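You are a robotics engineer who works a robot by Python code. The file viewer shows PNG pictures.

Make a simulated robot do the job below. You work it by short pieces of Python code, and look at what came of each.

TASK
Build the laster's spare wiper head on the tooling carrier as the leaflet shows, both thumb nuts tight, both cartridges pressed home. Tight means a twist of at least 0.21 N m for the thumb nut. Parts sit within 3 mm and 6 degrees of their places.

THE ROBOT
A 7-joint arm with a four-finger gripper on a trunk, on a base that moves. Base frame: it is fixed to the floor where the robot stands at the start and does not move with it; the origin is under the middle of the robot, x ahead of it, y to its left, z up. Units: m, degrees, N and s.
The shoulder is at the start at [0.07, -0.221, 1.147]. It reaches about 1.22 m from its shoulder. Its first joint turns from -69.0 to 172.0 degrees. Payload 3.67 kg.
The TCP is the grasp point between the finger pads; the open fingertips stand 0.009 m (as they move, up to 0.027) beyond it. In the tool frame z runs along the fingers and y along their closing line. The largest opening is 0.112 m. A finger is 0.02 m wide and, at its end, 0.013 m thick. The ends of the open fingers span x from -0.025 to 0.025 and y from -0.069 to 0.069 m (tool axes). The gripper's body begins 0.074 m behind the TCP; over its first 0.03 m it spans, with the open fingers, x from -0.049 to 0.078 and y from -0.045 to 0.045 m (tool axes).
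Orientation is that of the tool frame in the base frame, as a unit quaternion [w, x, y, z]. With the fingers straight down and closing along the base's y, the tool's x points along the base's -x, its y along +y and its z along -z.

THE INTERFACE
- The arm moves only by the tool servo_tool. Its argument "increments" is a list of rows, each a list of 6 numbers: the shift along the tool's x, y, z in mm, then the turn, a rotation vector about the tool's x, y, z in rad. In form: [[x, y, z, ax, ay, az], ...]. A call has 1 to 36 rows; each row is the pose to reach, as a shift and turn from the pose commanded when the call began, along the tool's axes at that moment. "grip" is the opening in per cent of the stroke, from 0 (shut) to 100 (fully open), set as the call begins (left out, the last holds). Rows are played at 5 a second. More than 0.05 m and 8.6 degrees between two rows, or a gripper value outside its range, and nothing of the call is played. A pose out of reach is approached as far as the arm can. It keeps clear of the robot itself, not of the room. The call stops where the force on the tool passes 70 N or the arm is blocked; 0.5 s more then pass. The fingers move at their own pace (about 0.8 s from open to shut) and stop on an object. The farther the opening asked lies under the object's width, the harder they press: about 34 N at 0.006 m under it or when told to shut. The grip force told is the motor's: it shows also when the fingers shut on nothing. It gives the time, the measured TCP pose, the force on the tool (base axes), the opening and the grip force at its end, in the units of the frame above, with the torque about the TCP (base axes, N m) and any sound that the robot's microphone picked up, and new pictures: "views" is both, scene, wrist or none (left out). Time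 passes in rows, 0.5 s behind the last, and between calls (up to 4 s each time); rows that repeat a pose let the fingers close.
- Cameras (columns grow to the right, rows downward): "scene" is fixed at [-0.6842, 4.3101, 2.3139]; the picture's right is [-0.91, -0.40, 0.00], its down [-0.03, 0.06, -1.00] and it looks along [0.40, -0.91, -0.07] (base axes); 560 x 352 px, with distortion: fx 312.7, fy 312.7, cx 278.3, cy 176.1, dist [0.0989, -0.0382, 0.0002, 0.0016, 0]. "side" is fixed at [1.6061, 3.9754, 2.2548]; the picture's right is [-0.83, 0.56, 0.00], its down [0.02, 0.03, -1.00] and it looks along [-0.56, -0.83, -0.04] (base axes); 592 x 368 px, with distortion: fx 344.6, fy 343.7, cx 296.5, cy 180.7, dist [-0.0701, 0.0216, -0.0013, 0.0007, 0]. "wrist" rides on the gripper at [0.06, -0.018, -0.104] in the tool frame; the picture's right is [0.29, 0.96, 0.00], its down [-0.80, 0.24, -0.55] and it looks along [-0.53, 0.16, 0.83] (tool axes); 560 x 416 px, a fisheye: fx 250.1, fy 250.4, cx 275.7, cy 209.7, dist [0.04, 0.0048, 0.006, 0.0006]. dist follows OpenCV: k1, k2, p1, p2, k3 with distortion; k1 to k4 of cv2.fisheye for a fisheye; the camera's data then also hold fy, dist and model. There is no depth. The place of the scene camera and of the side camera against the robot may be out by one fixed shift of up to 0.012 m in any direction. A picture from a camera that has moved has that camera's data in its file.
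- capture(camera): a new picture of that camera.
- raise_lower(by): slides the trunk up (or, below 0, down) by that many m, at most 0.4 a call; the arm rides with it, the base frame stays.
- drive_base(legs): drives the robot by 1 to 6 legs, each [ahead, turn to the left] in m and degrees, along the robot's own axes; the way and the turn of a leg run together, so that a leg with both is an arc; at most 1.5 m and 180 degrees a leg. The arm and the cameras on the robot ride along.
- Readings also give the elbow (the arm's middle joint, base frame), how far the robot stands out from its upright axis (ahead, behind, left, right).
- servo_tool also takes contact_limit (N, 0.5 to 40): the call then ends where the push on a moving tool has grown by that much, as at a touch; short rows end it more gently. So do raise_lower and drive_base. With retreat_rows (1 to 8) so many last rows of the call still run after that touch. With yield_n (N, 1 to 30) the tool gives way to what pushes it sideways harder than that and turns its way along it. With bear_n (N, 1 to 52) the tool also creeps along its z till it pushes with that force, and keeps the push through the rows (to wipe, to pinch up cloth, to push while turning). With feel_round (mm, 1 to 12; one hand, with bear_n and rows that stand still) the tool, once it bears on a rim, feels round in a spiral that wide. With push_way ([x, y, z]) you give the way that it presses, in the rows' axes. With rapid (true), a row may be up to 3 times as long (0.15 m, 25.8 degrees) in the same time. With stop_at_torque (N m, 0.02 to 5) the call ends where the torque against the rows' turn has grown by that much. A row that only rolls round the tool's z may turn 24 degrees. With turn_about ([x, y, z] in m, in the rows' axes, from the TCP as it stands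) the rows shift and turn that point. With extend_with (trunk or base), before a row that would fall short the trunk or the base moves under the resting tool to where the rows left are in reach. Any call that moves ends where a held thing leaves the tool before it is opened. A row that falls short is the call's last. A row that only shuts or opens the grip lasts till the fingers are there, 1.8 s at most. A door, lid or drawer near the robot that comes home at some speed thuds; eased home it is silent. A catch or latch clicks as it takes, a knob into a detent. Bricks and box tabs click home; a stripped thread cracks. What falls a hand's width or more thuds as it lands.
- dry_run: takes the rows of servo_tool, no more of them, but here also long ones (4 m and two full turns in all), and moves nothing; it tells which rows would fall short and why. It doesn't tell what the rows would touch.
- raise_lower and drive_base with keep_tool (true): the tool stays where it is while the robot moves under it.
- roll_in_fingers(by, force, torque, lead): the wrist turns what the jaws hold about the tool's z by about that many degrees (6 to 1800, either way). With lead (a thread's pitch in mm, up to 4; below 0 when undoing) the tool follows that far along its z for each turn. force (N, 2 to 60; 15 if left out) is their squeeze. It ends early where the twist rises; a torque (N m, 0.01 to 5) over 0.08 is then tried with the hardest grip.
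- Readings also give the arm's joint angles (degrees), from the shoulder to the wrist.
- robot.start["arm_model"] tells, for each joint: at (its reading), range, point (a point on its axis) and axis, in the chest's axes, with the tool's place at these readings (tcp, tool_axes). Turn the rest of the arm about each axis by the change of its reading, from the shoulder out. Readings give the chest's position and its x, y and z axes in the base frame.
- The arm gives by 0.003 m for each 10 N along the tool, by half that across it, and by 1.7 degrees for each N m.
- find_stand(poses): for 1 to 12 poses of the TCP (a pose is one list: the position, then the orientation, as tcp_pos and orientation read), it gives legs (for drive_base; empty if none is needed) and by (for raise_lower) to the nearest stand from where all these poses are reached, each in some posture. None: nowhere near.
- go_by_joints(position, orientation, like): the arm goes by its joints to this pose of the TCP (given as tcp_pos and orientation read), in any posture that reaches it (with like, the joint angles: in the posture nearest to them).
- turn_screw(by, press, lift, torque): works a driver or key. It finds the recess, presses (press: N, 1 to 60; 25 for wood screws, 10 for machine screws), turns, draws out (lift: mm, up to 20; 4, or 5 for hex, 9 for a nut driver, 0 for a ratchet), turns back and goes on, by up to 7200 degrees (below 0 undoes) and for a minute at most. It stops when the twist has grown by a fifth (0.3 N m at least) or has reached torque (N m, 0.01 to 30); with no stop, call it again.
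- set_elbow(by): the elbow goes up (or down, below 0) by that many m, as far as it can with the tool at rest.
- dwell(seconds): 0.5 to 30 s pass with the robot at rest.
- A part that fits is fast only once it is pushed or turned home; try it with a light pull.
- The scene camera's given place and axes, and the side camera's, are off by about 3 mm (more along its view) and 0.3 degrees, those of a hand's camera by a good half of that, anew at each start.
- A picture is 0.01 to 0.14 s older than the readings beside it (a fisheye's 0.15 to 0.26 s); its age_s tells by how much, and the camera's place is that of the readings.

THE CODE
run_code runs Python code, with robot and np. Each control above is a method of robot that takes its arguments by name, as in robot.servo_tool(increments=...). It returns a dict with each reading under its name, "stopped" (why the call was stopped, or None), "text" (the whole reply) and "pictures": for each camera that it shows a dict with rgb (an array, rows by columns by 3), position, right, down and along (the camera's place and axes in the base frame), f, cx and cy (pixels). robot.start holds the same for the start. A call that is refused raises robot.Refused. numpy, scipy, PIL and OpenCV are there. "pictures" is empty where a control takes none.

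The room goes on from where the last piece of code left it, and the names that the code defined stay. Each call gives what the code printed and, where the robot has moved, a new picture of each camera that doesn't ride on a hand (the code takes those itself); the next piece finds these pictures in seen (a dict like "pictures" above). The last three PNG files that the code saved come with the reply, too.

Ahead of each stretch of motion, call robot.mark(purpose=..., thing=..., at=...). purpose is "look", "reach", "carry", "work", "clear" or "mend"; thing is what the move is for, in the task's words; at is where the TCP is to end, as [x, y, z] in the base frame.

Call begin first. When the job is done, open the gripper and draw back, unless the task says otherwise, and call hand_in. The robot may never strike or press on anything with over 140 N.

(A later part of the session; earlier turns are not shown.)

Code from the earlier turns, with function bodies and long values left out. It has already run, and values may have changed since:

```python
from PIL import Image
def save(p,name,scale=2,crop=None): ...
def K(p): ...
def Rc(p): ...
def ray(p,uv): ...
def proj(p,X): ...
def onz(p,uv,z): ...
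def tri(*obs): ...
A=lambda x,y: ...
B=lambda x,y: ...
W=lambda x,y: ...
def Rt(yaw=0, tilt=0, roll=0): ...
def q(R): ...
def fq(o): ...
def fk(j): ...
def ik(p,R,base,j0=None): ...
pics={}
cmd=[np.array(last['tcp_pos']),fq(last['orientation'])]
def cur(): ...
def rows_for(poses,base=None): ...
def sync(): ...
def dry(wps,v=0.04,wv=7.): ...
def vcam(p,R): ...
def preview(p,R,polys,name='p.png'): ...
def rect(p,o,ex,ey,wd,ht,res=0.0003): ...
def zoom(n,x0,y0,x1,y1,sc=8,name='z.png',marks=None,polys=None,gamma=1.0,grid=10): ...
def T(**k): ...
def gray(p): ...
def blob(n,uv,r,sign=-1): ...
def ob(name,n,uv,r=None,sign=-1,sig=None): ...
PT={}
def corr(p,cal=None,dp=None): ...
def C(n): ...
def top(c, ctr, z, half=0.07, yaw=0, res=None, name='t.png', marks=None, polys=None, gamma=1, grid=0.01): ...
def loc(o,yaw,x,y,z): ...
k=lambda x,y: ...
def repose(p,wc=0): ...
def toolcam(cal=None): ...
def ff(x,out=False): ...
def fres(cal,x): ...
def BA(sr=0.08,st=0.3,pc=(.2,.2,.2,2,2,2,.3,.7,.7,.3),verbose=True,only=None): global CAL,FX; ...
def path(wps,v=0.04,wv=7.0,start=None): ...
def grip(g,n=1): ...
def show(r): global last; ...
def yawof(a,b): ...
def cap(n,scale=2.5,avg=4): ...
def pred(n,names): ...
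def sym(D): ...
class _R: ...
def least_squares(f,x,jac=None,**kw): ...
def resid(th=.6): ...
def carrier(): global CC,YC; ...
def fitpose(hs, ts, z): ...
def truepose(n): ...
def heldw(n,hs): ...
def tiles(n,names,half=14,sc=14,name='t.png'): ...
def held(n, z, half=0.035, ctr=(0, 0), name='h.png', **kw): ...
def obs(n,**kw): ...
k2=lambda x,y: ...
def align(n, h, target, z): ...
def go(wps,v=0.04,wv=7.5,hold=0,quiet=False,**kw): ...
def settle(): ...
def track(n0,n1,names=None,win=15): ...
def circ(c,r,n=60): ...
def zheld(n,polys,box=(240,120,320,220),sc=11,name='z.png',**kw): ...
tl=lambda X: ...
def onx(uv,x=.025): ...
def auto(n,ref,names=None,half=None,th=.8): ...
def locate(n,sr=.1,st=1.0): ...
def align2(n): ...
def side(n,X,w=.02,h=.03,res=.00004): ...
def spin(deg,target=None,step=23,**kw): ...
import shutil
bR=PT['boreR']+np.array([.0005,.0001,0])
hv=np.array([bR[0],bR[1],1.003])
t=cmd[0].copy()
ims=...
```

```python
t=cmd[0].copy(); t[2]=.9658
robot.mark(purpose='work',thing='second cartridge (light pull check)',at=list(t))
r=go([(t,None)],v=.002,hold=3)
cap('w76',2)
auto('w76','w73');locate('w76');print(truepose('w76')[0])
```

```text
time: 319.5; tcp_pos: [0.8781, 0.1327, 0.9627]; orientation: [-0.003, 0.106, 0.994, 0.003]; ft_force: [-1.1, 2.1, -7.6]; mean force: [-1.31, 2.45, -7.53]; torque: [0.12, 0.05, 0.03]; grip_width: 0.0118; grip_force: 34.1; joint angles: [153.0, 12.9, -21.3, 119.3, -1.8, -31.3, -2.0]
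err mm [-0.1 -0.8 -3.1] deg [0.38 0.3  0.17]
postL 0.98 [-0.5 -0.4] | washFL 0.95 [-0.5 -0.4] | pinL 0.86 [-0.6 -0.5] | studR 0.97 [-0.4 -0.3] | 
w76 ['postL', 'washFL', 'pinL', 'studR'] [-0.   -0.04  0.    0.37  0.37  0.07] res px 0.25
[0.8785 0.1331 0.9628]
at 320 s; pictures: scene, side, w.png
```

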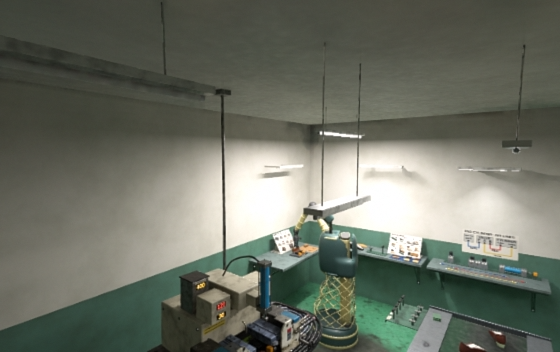

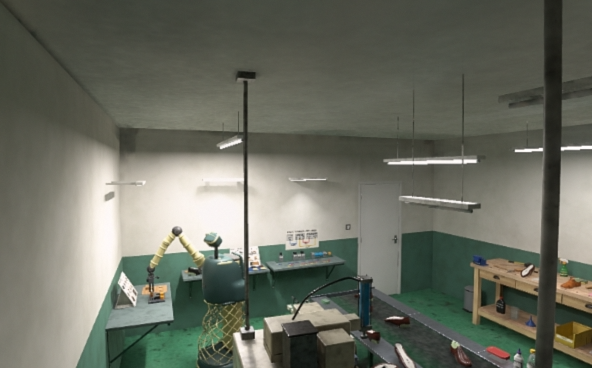

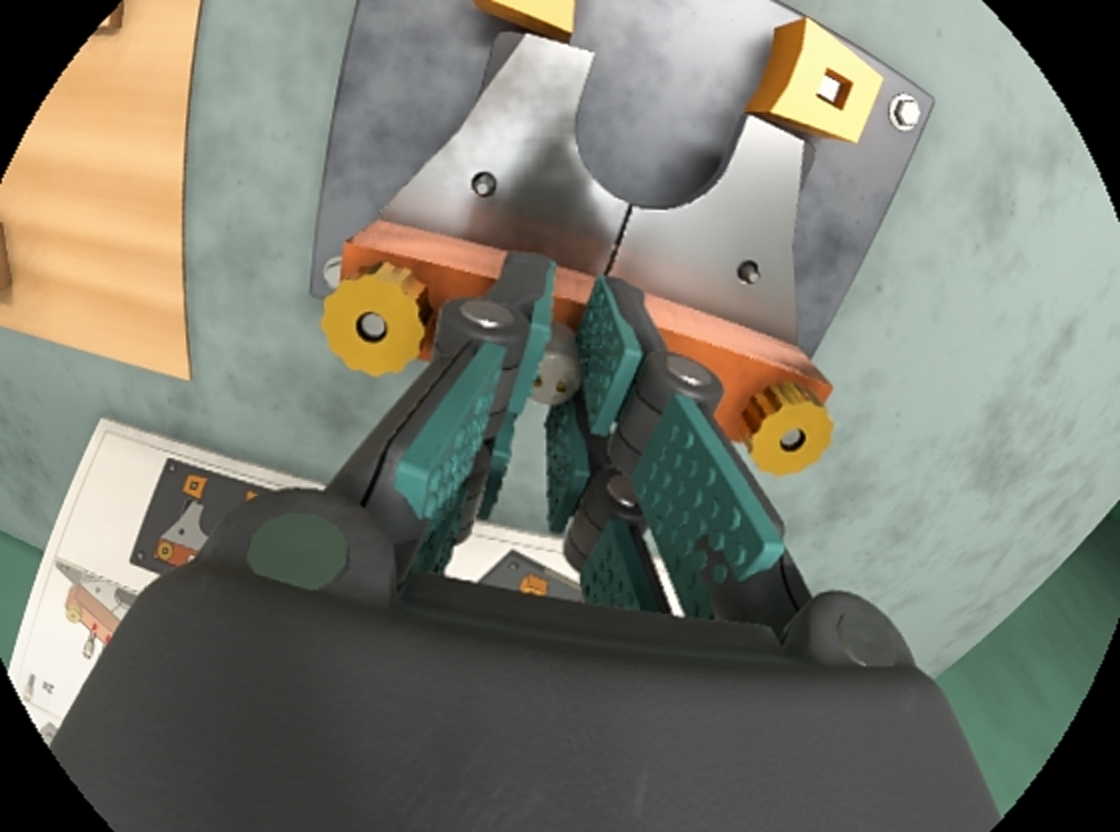

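```python
p0=cmd[0].copy()
end=np.array([.870,.150,1.08])
robot.mark(purpose='clear',thing='second cartridge',at=list(end))
grip(16)
r=go([(np.array([p0[0],p0[1],1.0]),None)],v=.012)
cap('w77',2);shutil.copy('w.png','w77.png')
if not r['stopped']:
    go([(np.array([p0[0],p0[1]+.003,1.03]),None),(end,None)],v=.025,grip=100)
    settle()
    cap('w78',2.5)
```

```text
time: 320.5; tcp_pos: [0.8791, 0.1314, 0.9638]; orientation: [-0.001, 0.107, 0.994, 0.002]; ft_force: [0.7, 0.1, -1.0]; mean force: [-0.04, -0.27, -0.48]; torque: [-0.02, -0.03, -0.03]; grip_width: 0.0179; grip_force: 0.0; joint angles: [153.0, 12.7, -21.3, 119.3, -1.8, -31.2, -1.9]
time: 321.7; tcp_pos: [0.8786, 0.1317, 1.0002]; orientation: [-0.001, 0.107, 0.994, 0.002]; ft_force: [0.5, 0.2, 0.5]; torque: [0.02, 0.0, -0.01]; grip_width: 0.0179; grip_force: 0.1; joint angles: [156.2, 11.5, -21.9, 118.8, -1.8, -35.0, -1.9]
err mm [ 0.4 -1.8  0.2] deg [0.24 0.09 0.05]
time: 323.2; tcp_pos: [0.87, 0.1489, 1.0803]; orientation: [-0.001, 0.107, 0.994, 0.002]; ft_force: [-0.2, 0.7, -0.2]; torque: [-0.02, 0.0, -0.01]; grip_width: 0.1118; grip_force: 0.0; joint angles: [163.3, 7.9, -21.8, 118.2, -1.1, -43.5, -1.1]
err mm [ 0.  -1.1  0.3] deg [0.24 0.09 0.05]
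time: 323.7; tcp_pos: [0.8702, 0.1487, 1.0801]; orientation: [-0.001, 0.107, 0.994, 0.003]; ft_force: [0.0, 0.2, 0.8]; mean force: [-0.05, 0.09, -0.18]; torque: [0.0, -0.02, 0.0]; grip_width: 0.1118; grip_force: 0.1; joint angles: [163.2, 8.0, -21.8, 118.2, -1.2, -43.5, -1.1]
at 324 s; pictures: scene, side, w77.png, w.png
```

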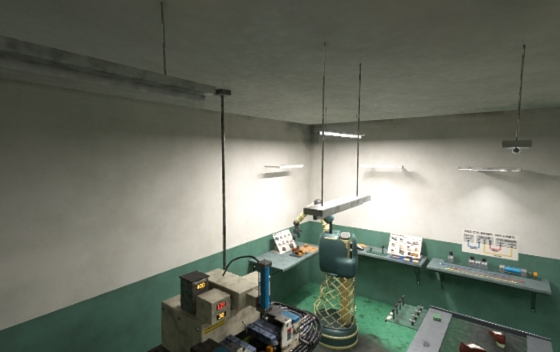

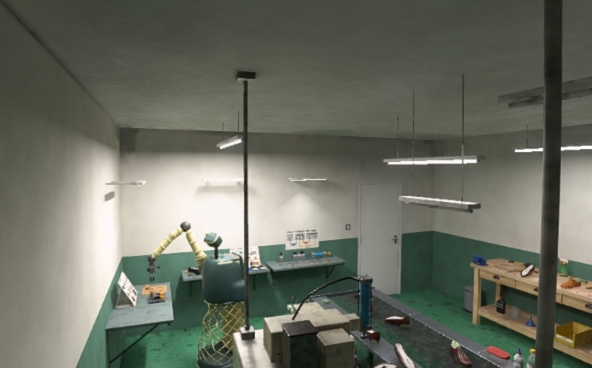

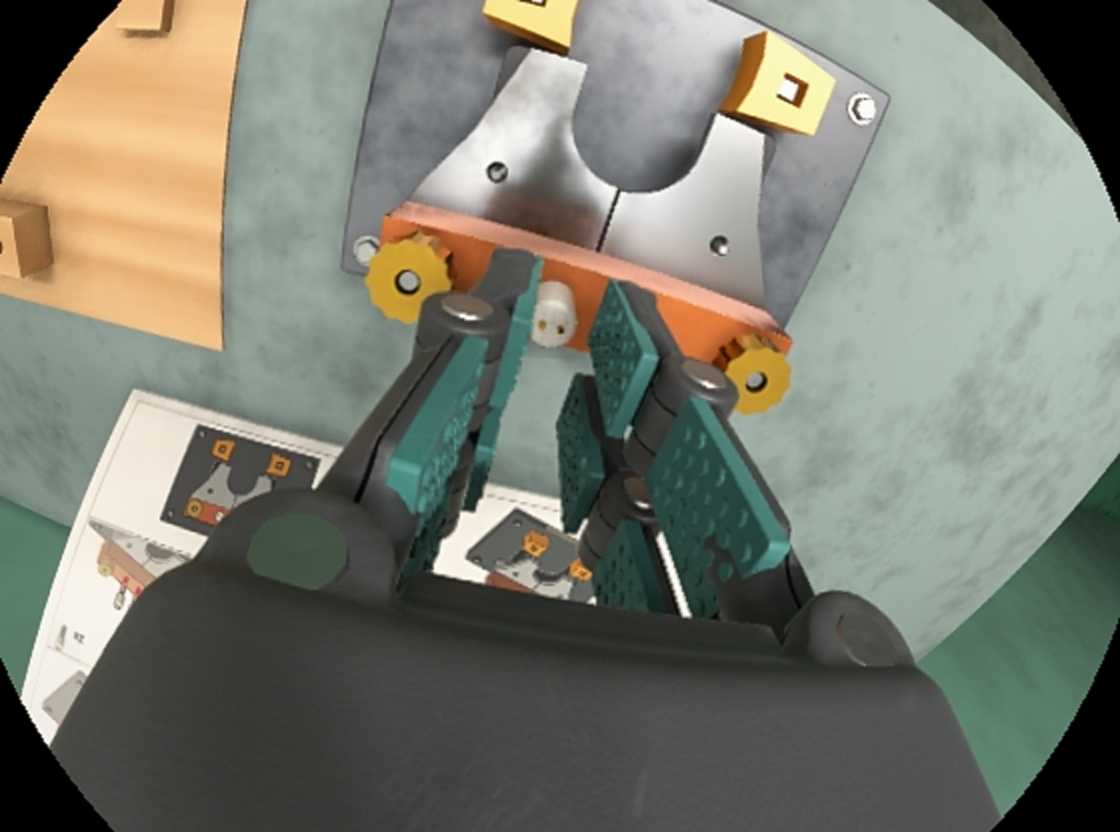

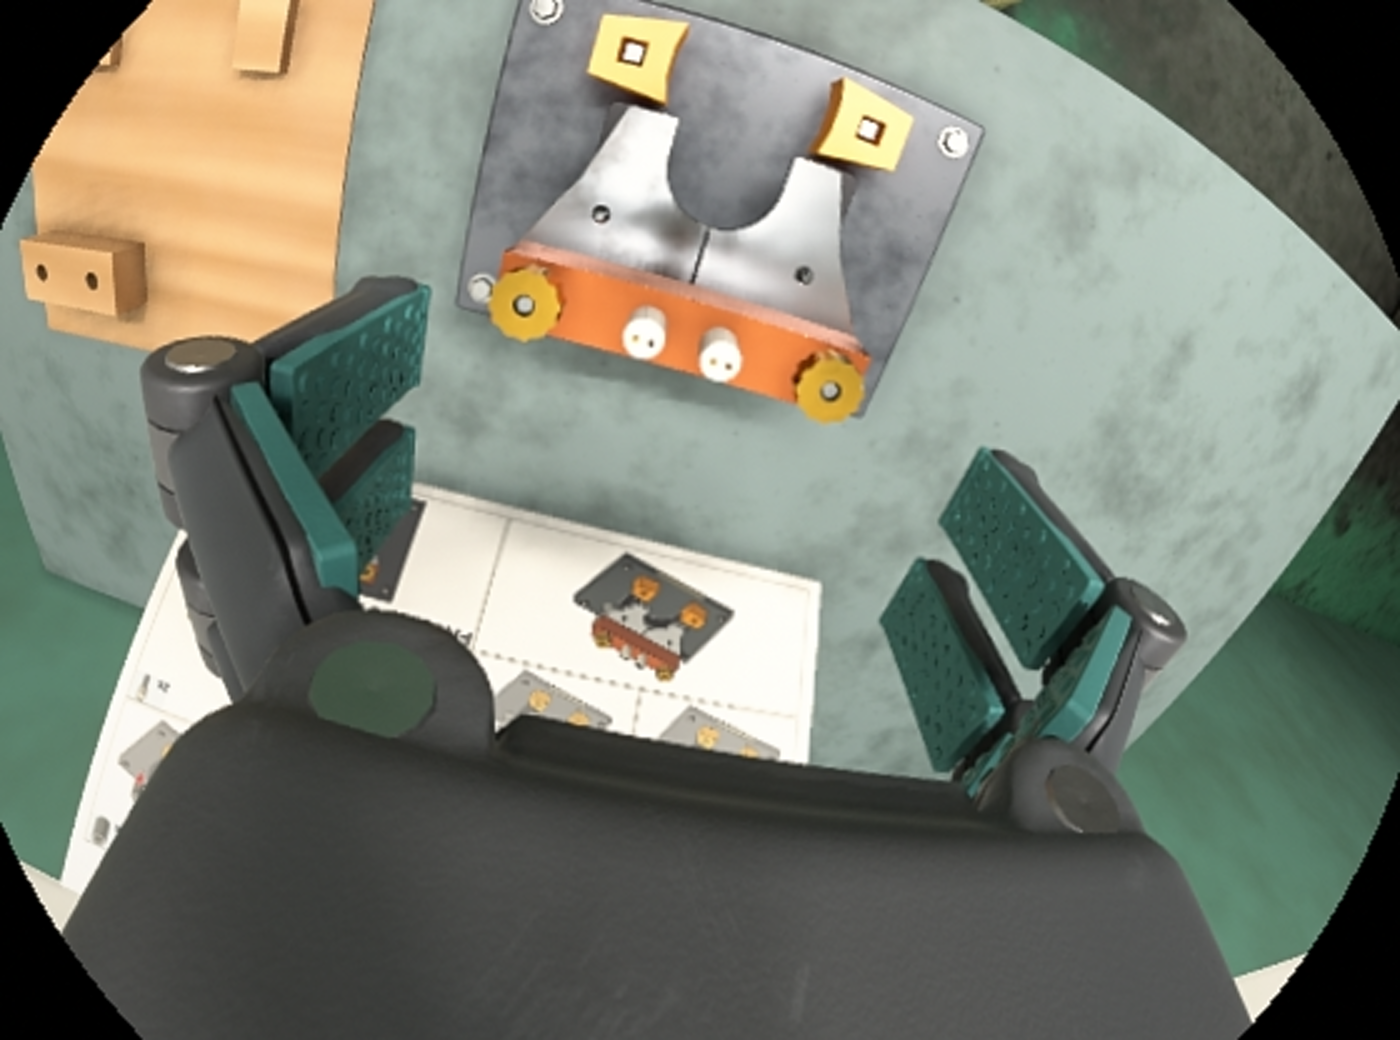

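```python
auto('w78','w73');locate('w78')
ctr=(PT['studL']+PT['studR']+PT['postL']+PT['postR'])/4
def cc(p,z,r): 
    a=np.linspace(0,2*np.pi,40);return np.c_[p[0]+r*np.cos(a),p[1]+r*np.sin(a),np.full(40,z)]
top('w78',ctr,.91,.115,YC,name='t.png',grid=.02,polys=[cc(PT['boreL'],.953,.0078),cc(PT['boreR'],.953,.0078),cc(PT['studL'],.9505,.014),cc(PT['studR'],.9505,.014)])
Image.fromarray(pics['w68']['rgb'][195:320,15:160]).rotate(180).resize((145*7,125*7),Image.BICUBIC).save('z.png')
```

```text
postL 0.93 [0.  0.1] | washFL 0.92 [ 0.  -0.1] | pinL 0.75 [-0.9 -0.2] | studR 0.95 [-0.4  0.1] | 
w78 ['postL', 'washFL', 'studR'] [-0.01  0.01  0.05  0.19 -0.06  0.25] res px 0.18
at 324 s; pictures: t.png, z.png
```

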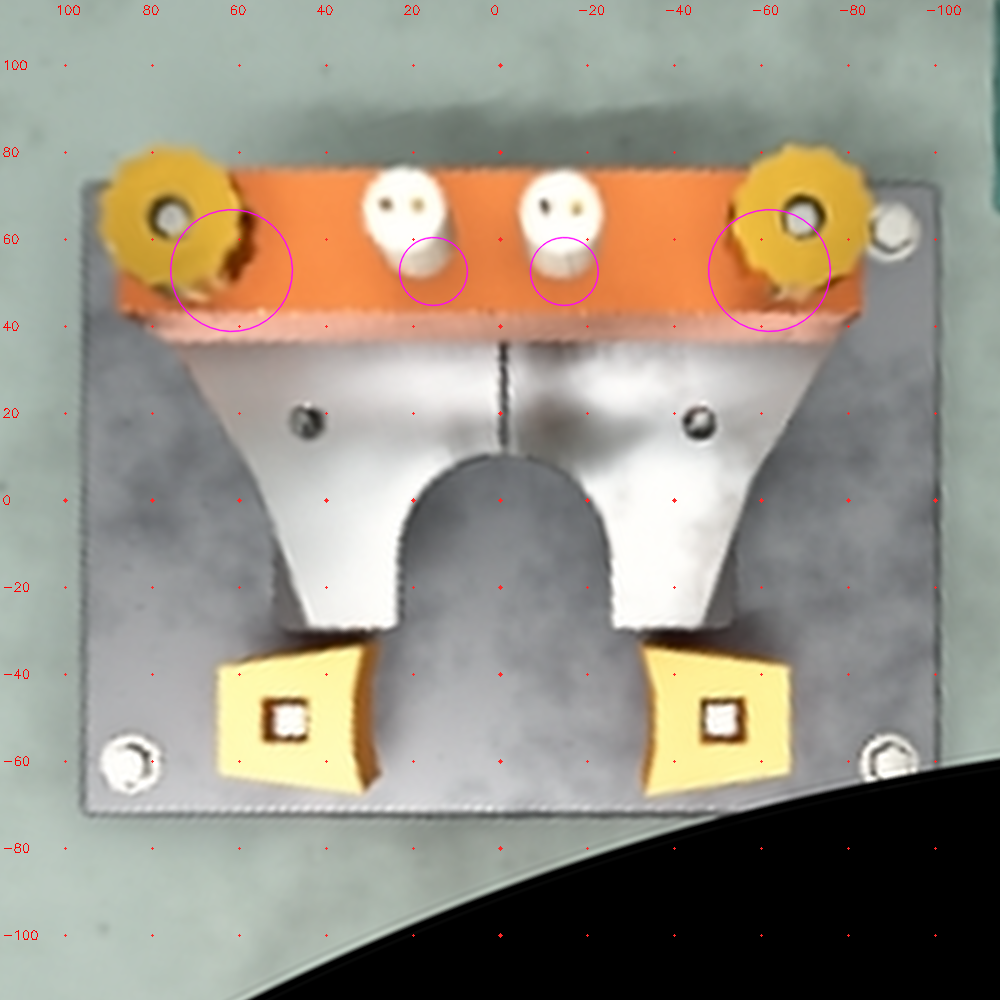

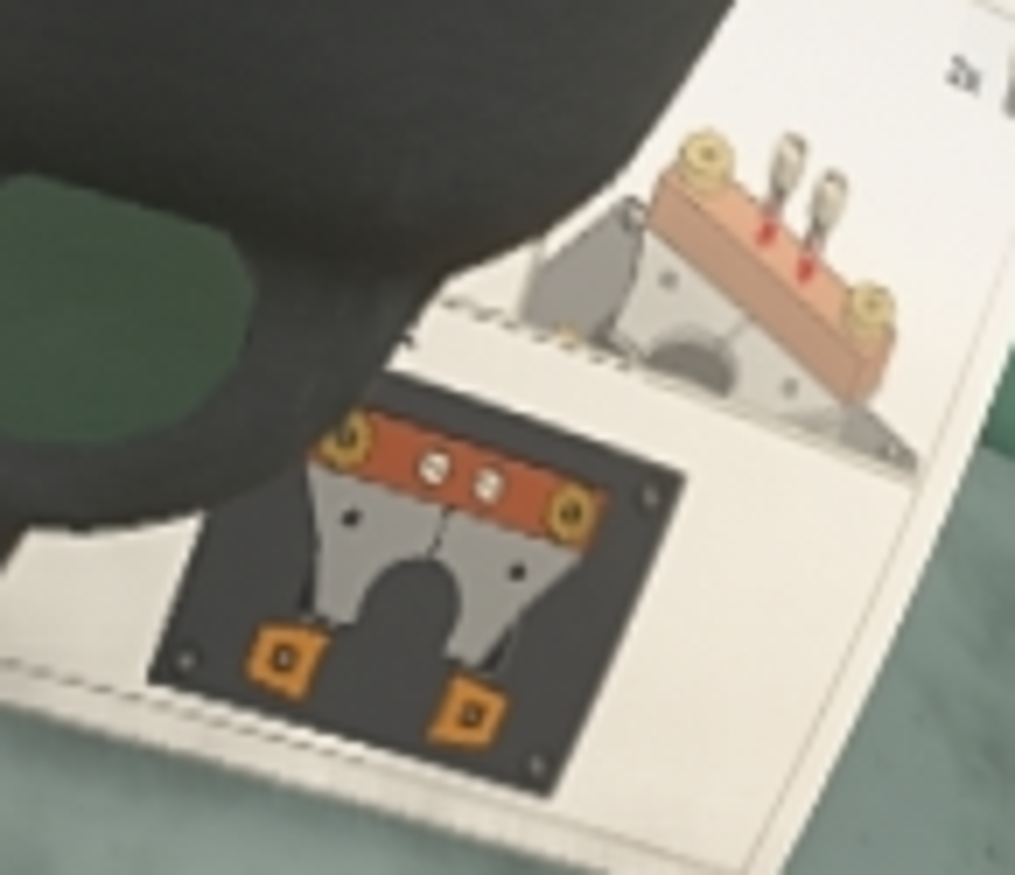

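```python
m=(PT['studL']+PT['studR'])/2
top('w78',m,.952,.085,YC,name='t.png',grid=.01,polys=[cc(PT['boreL'],.953,.0078),cc(PT['boreR'],.953,.0078),cc(PT['studL'],.9505,.014),cc(PT['studR'],.9505,.014)]);
```

```text
at 324 s; pictures: t.png
```

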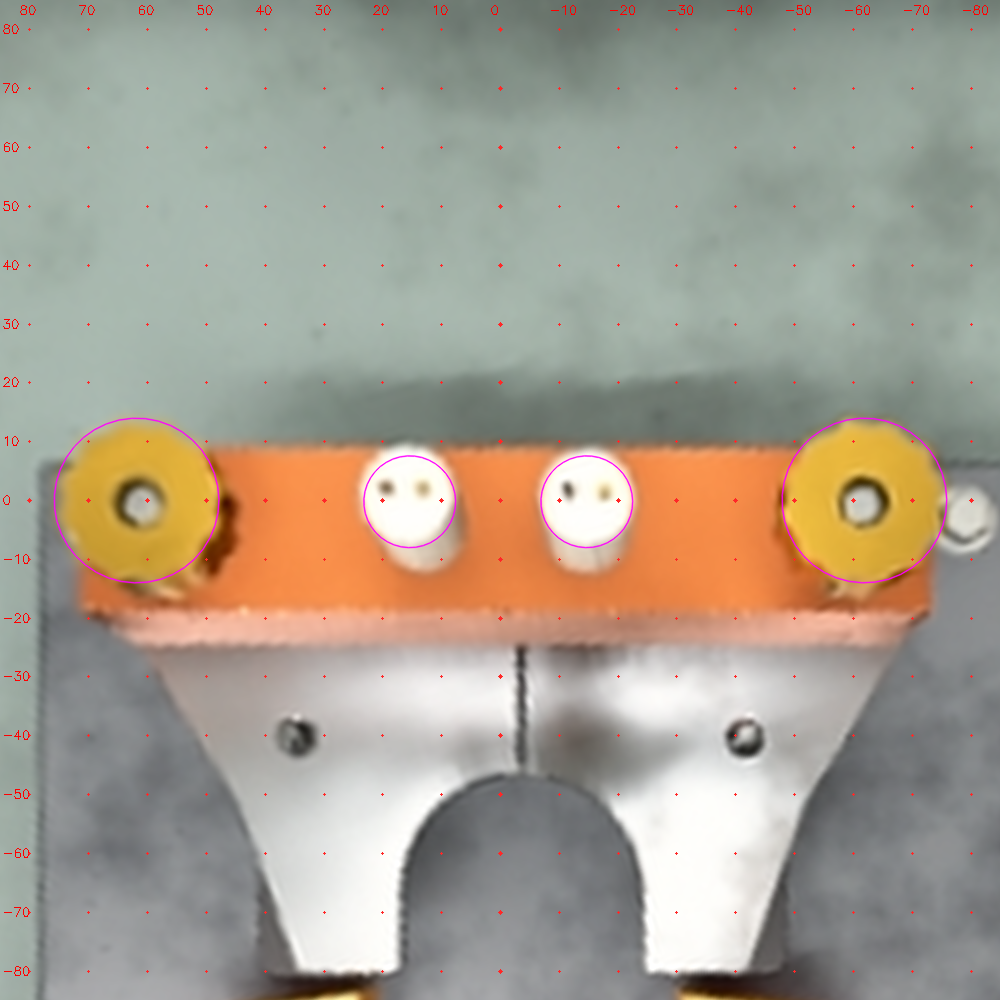

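Request:
hand_in()

```text
Handed in.
```

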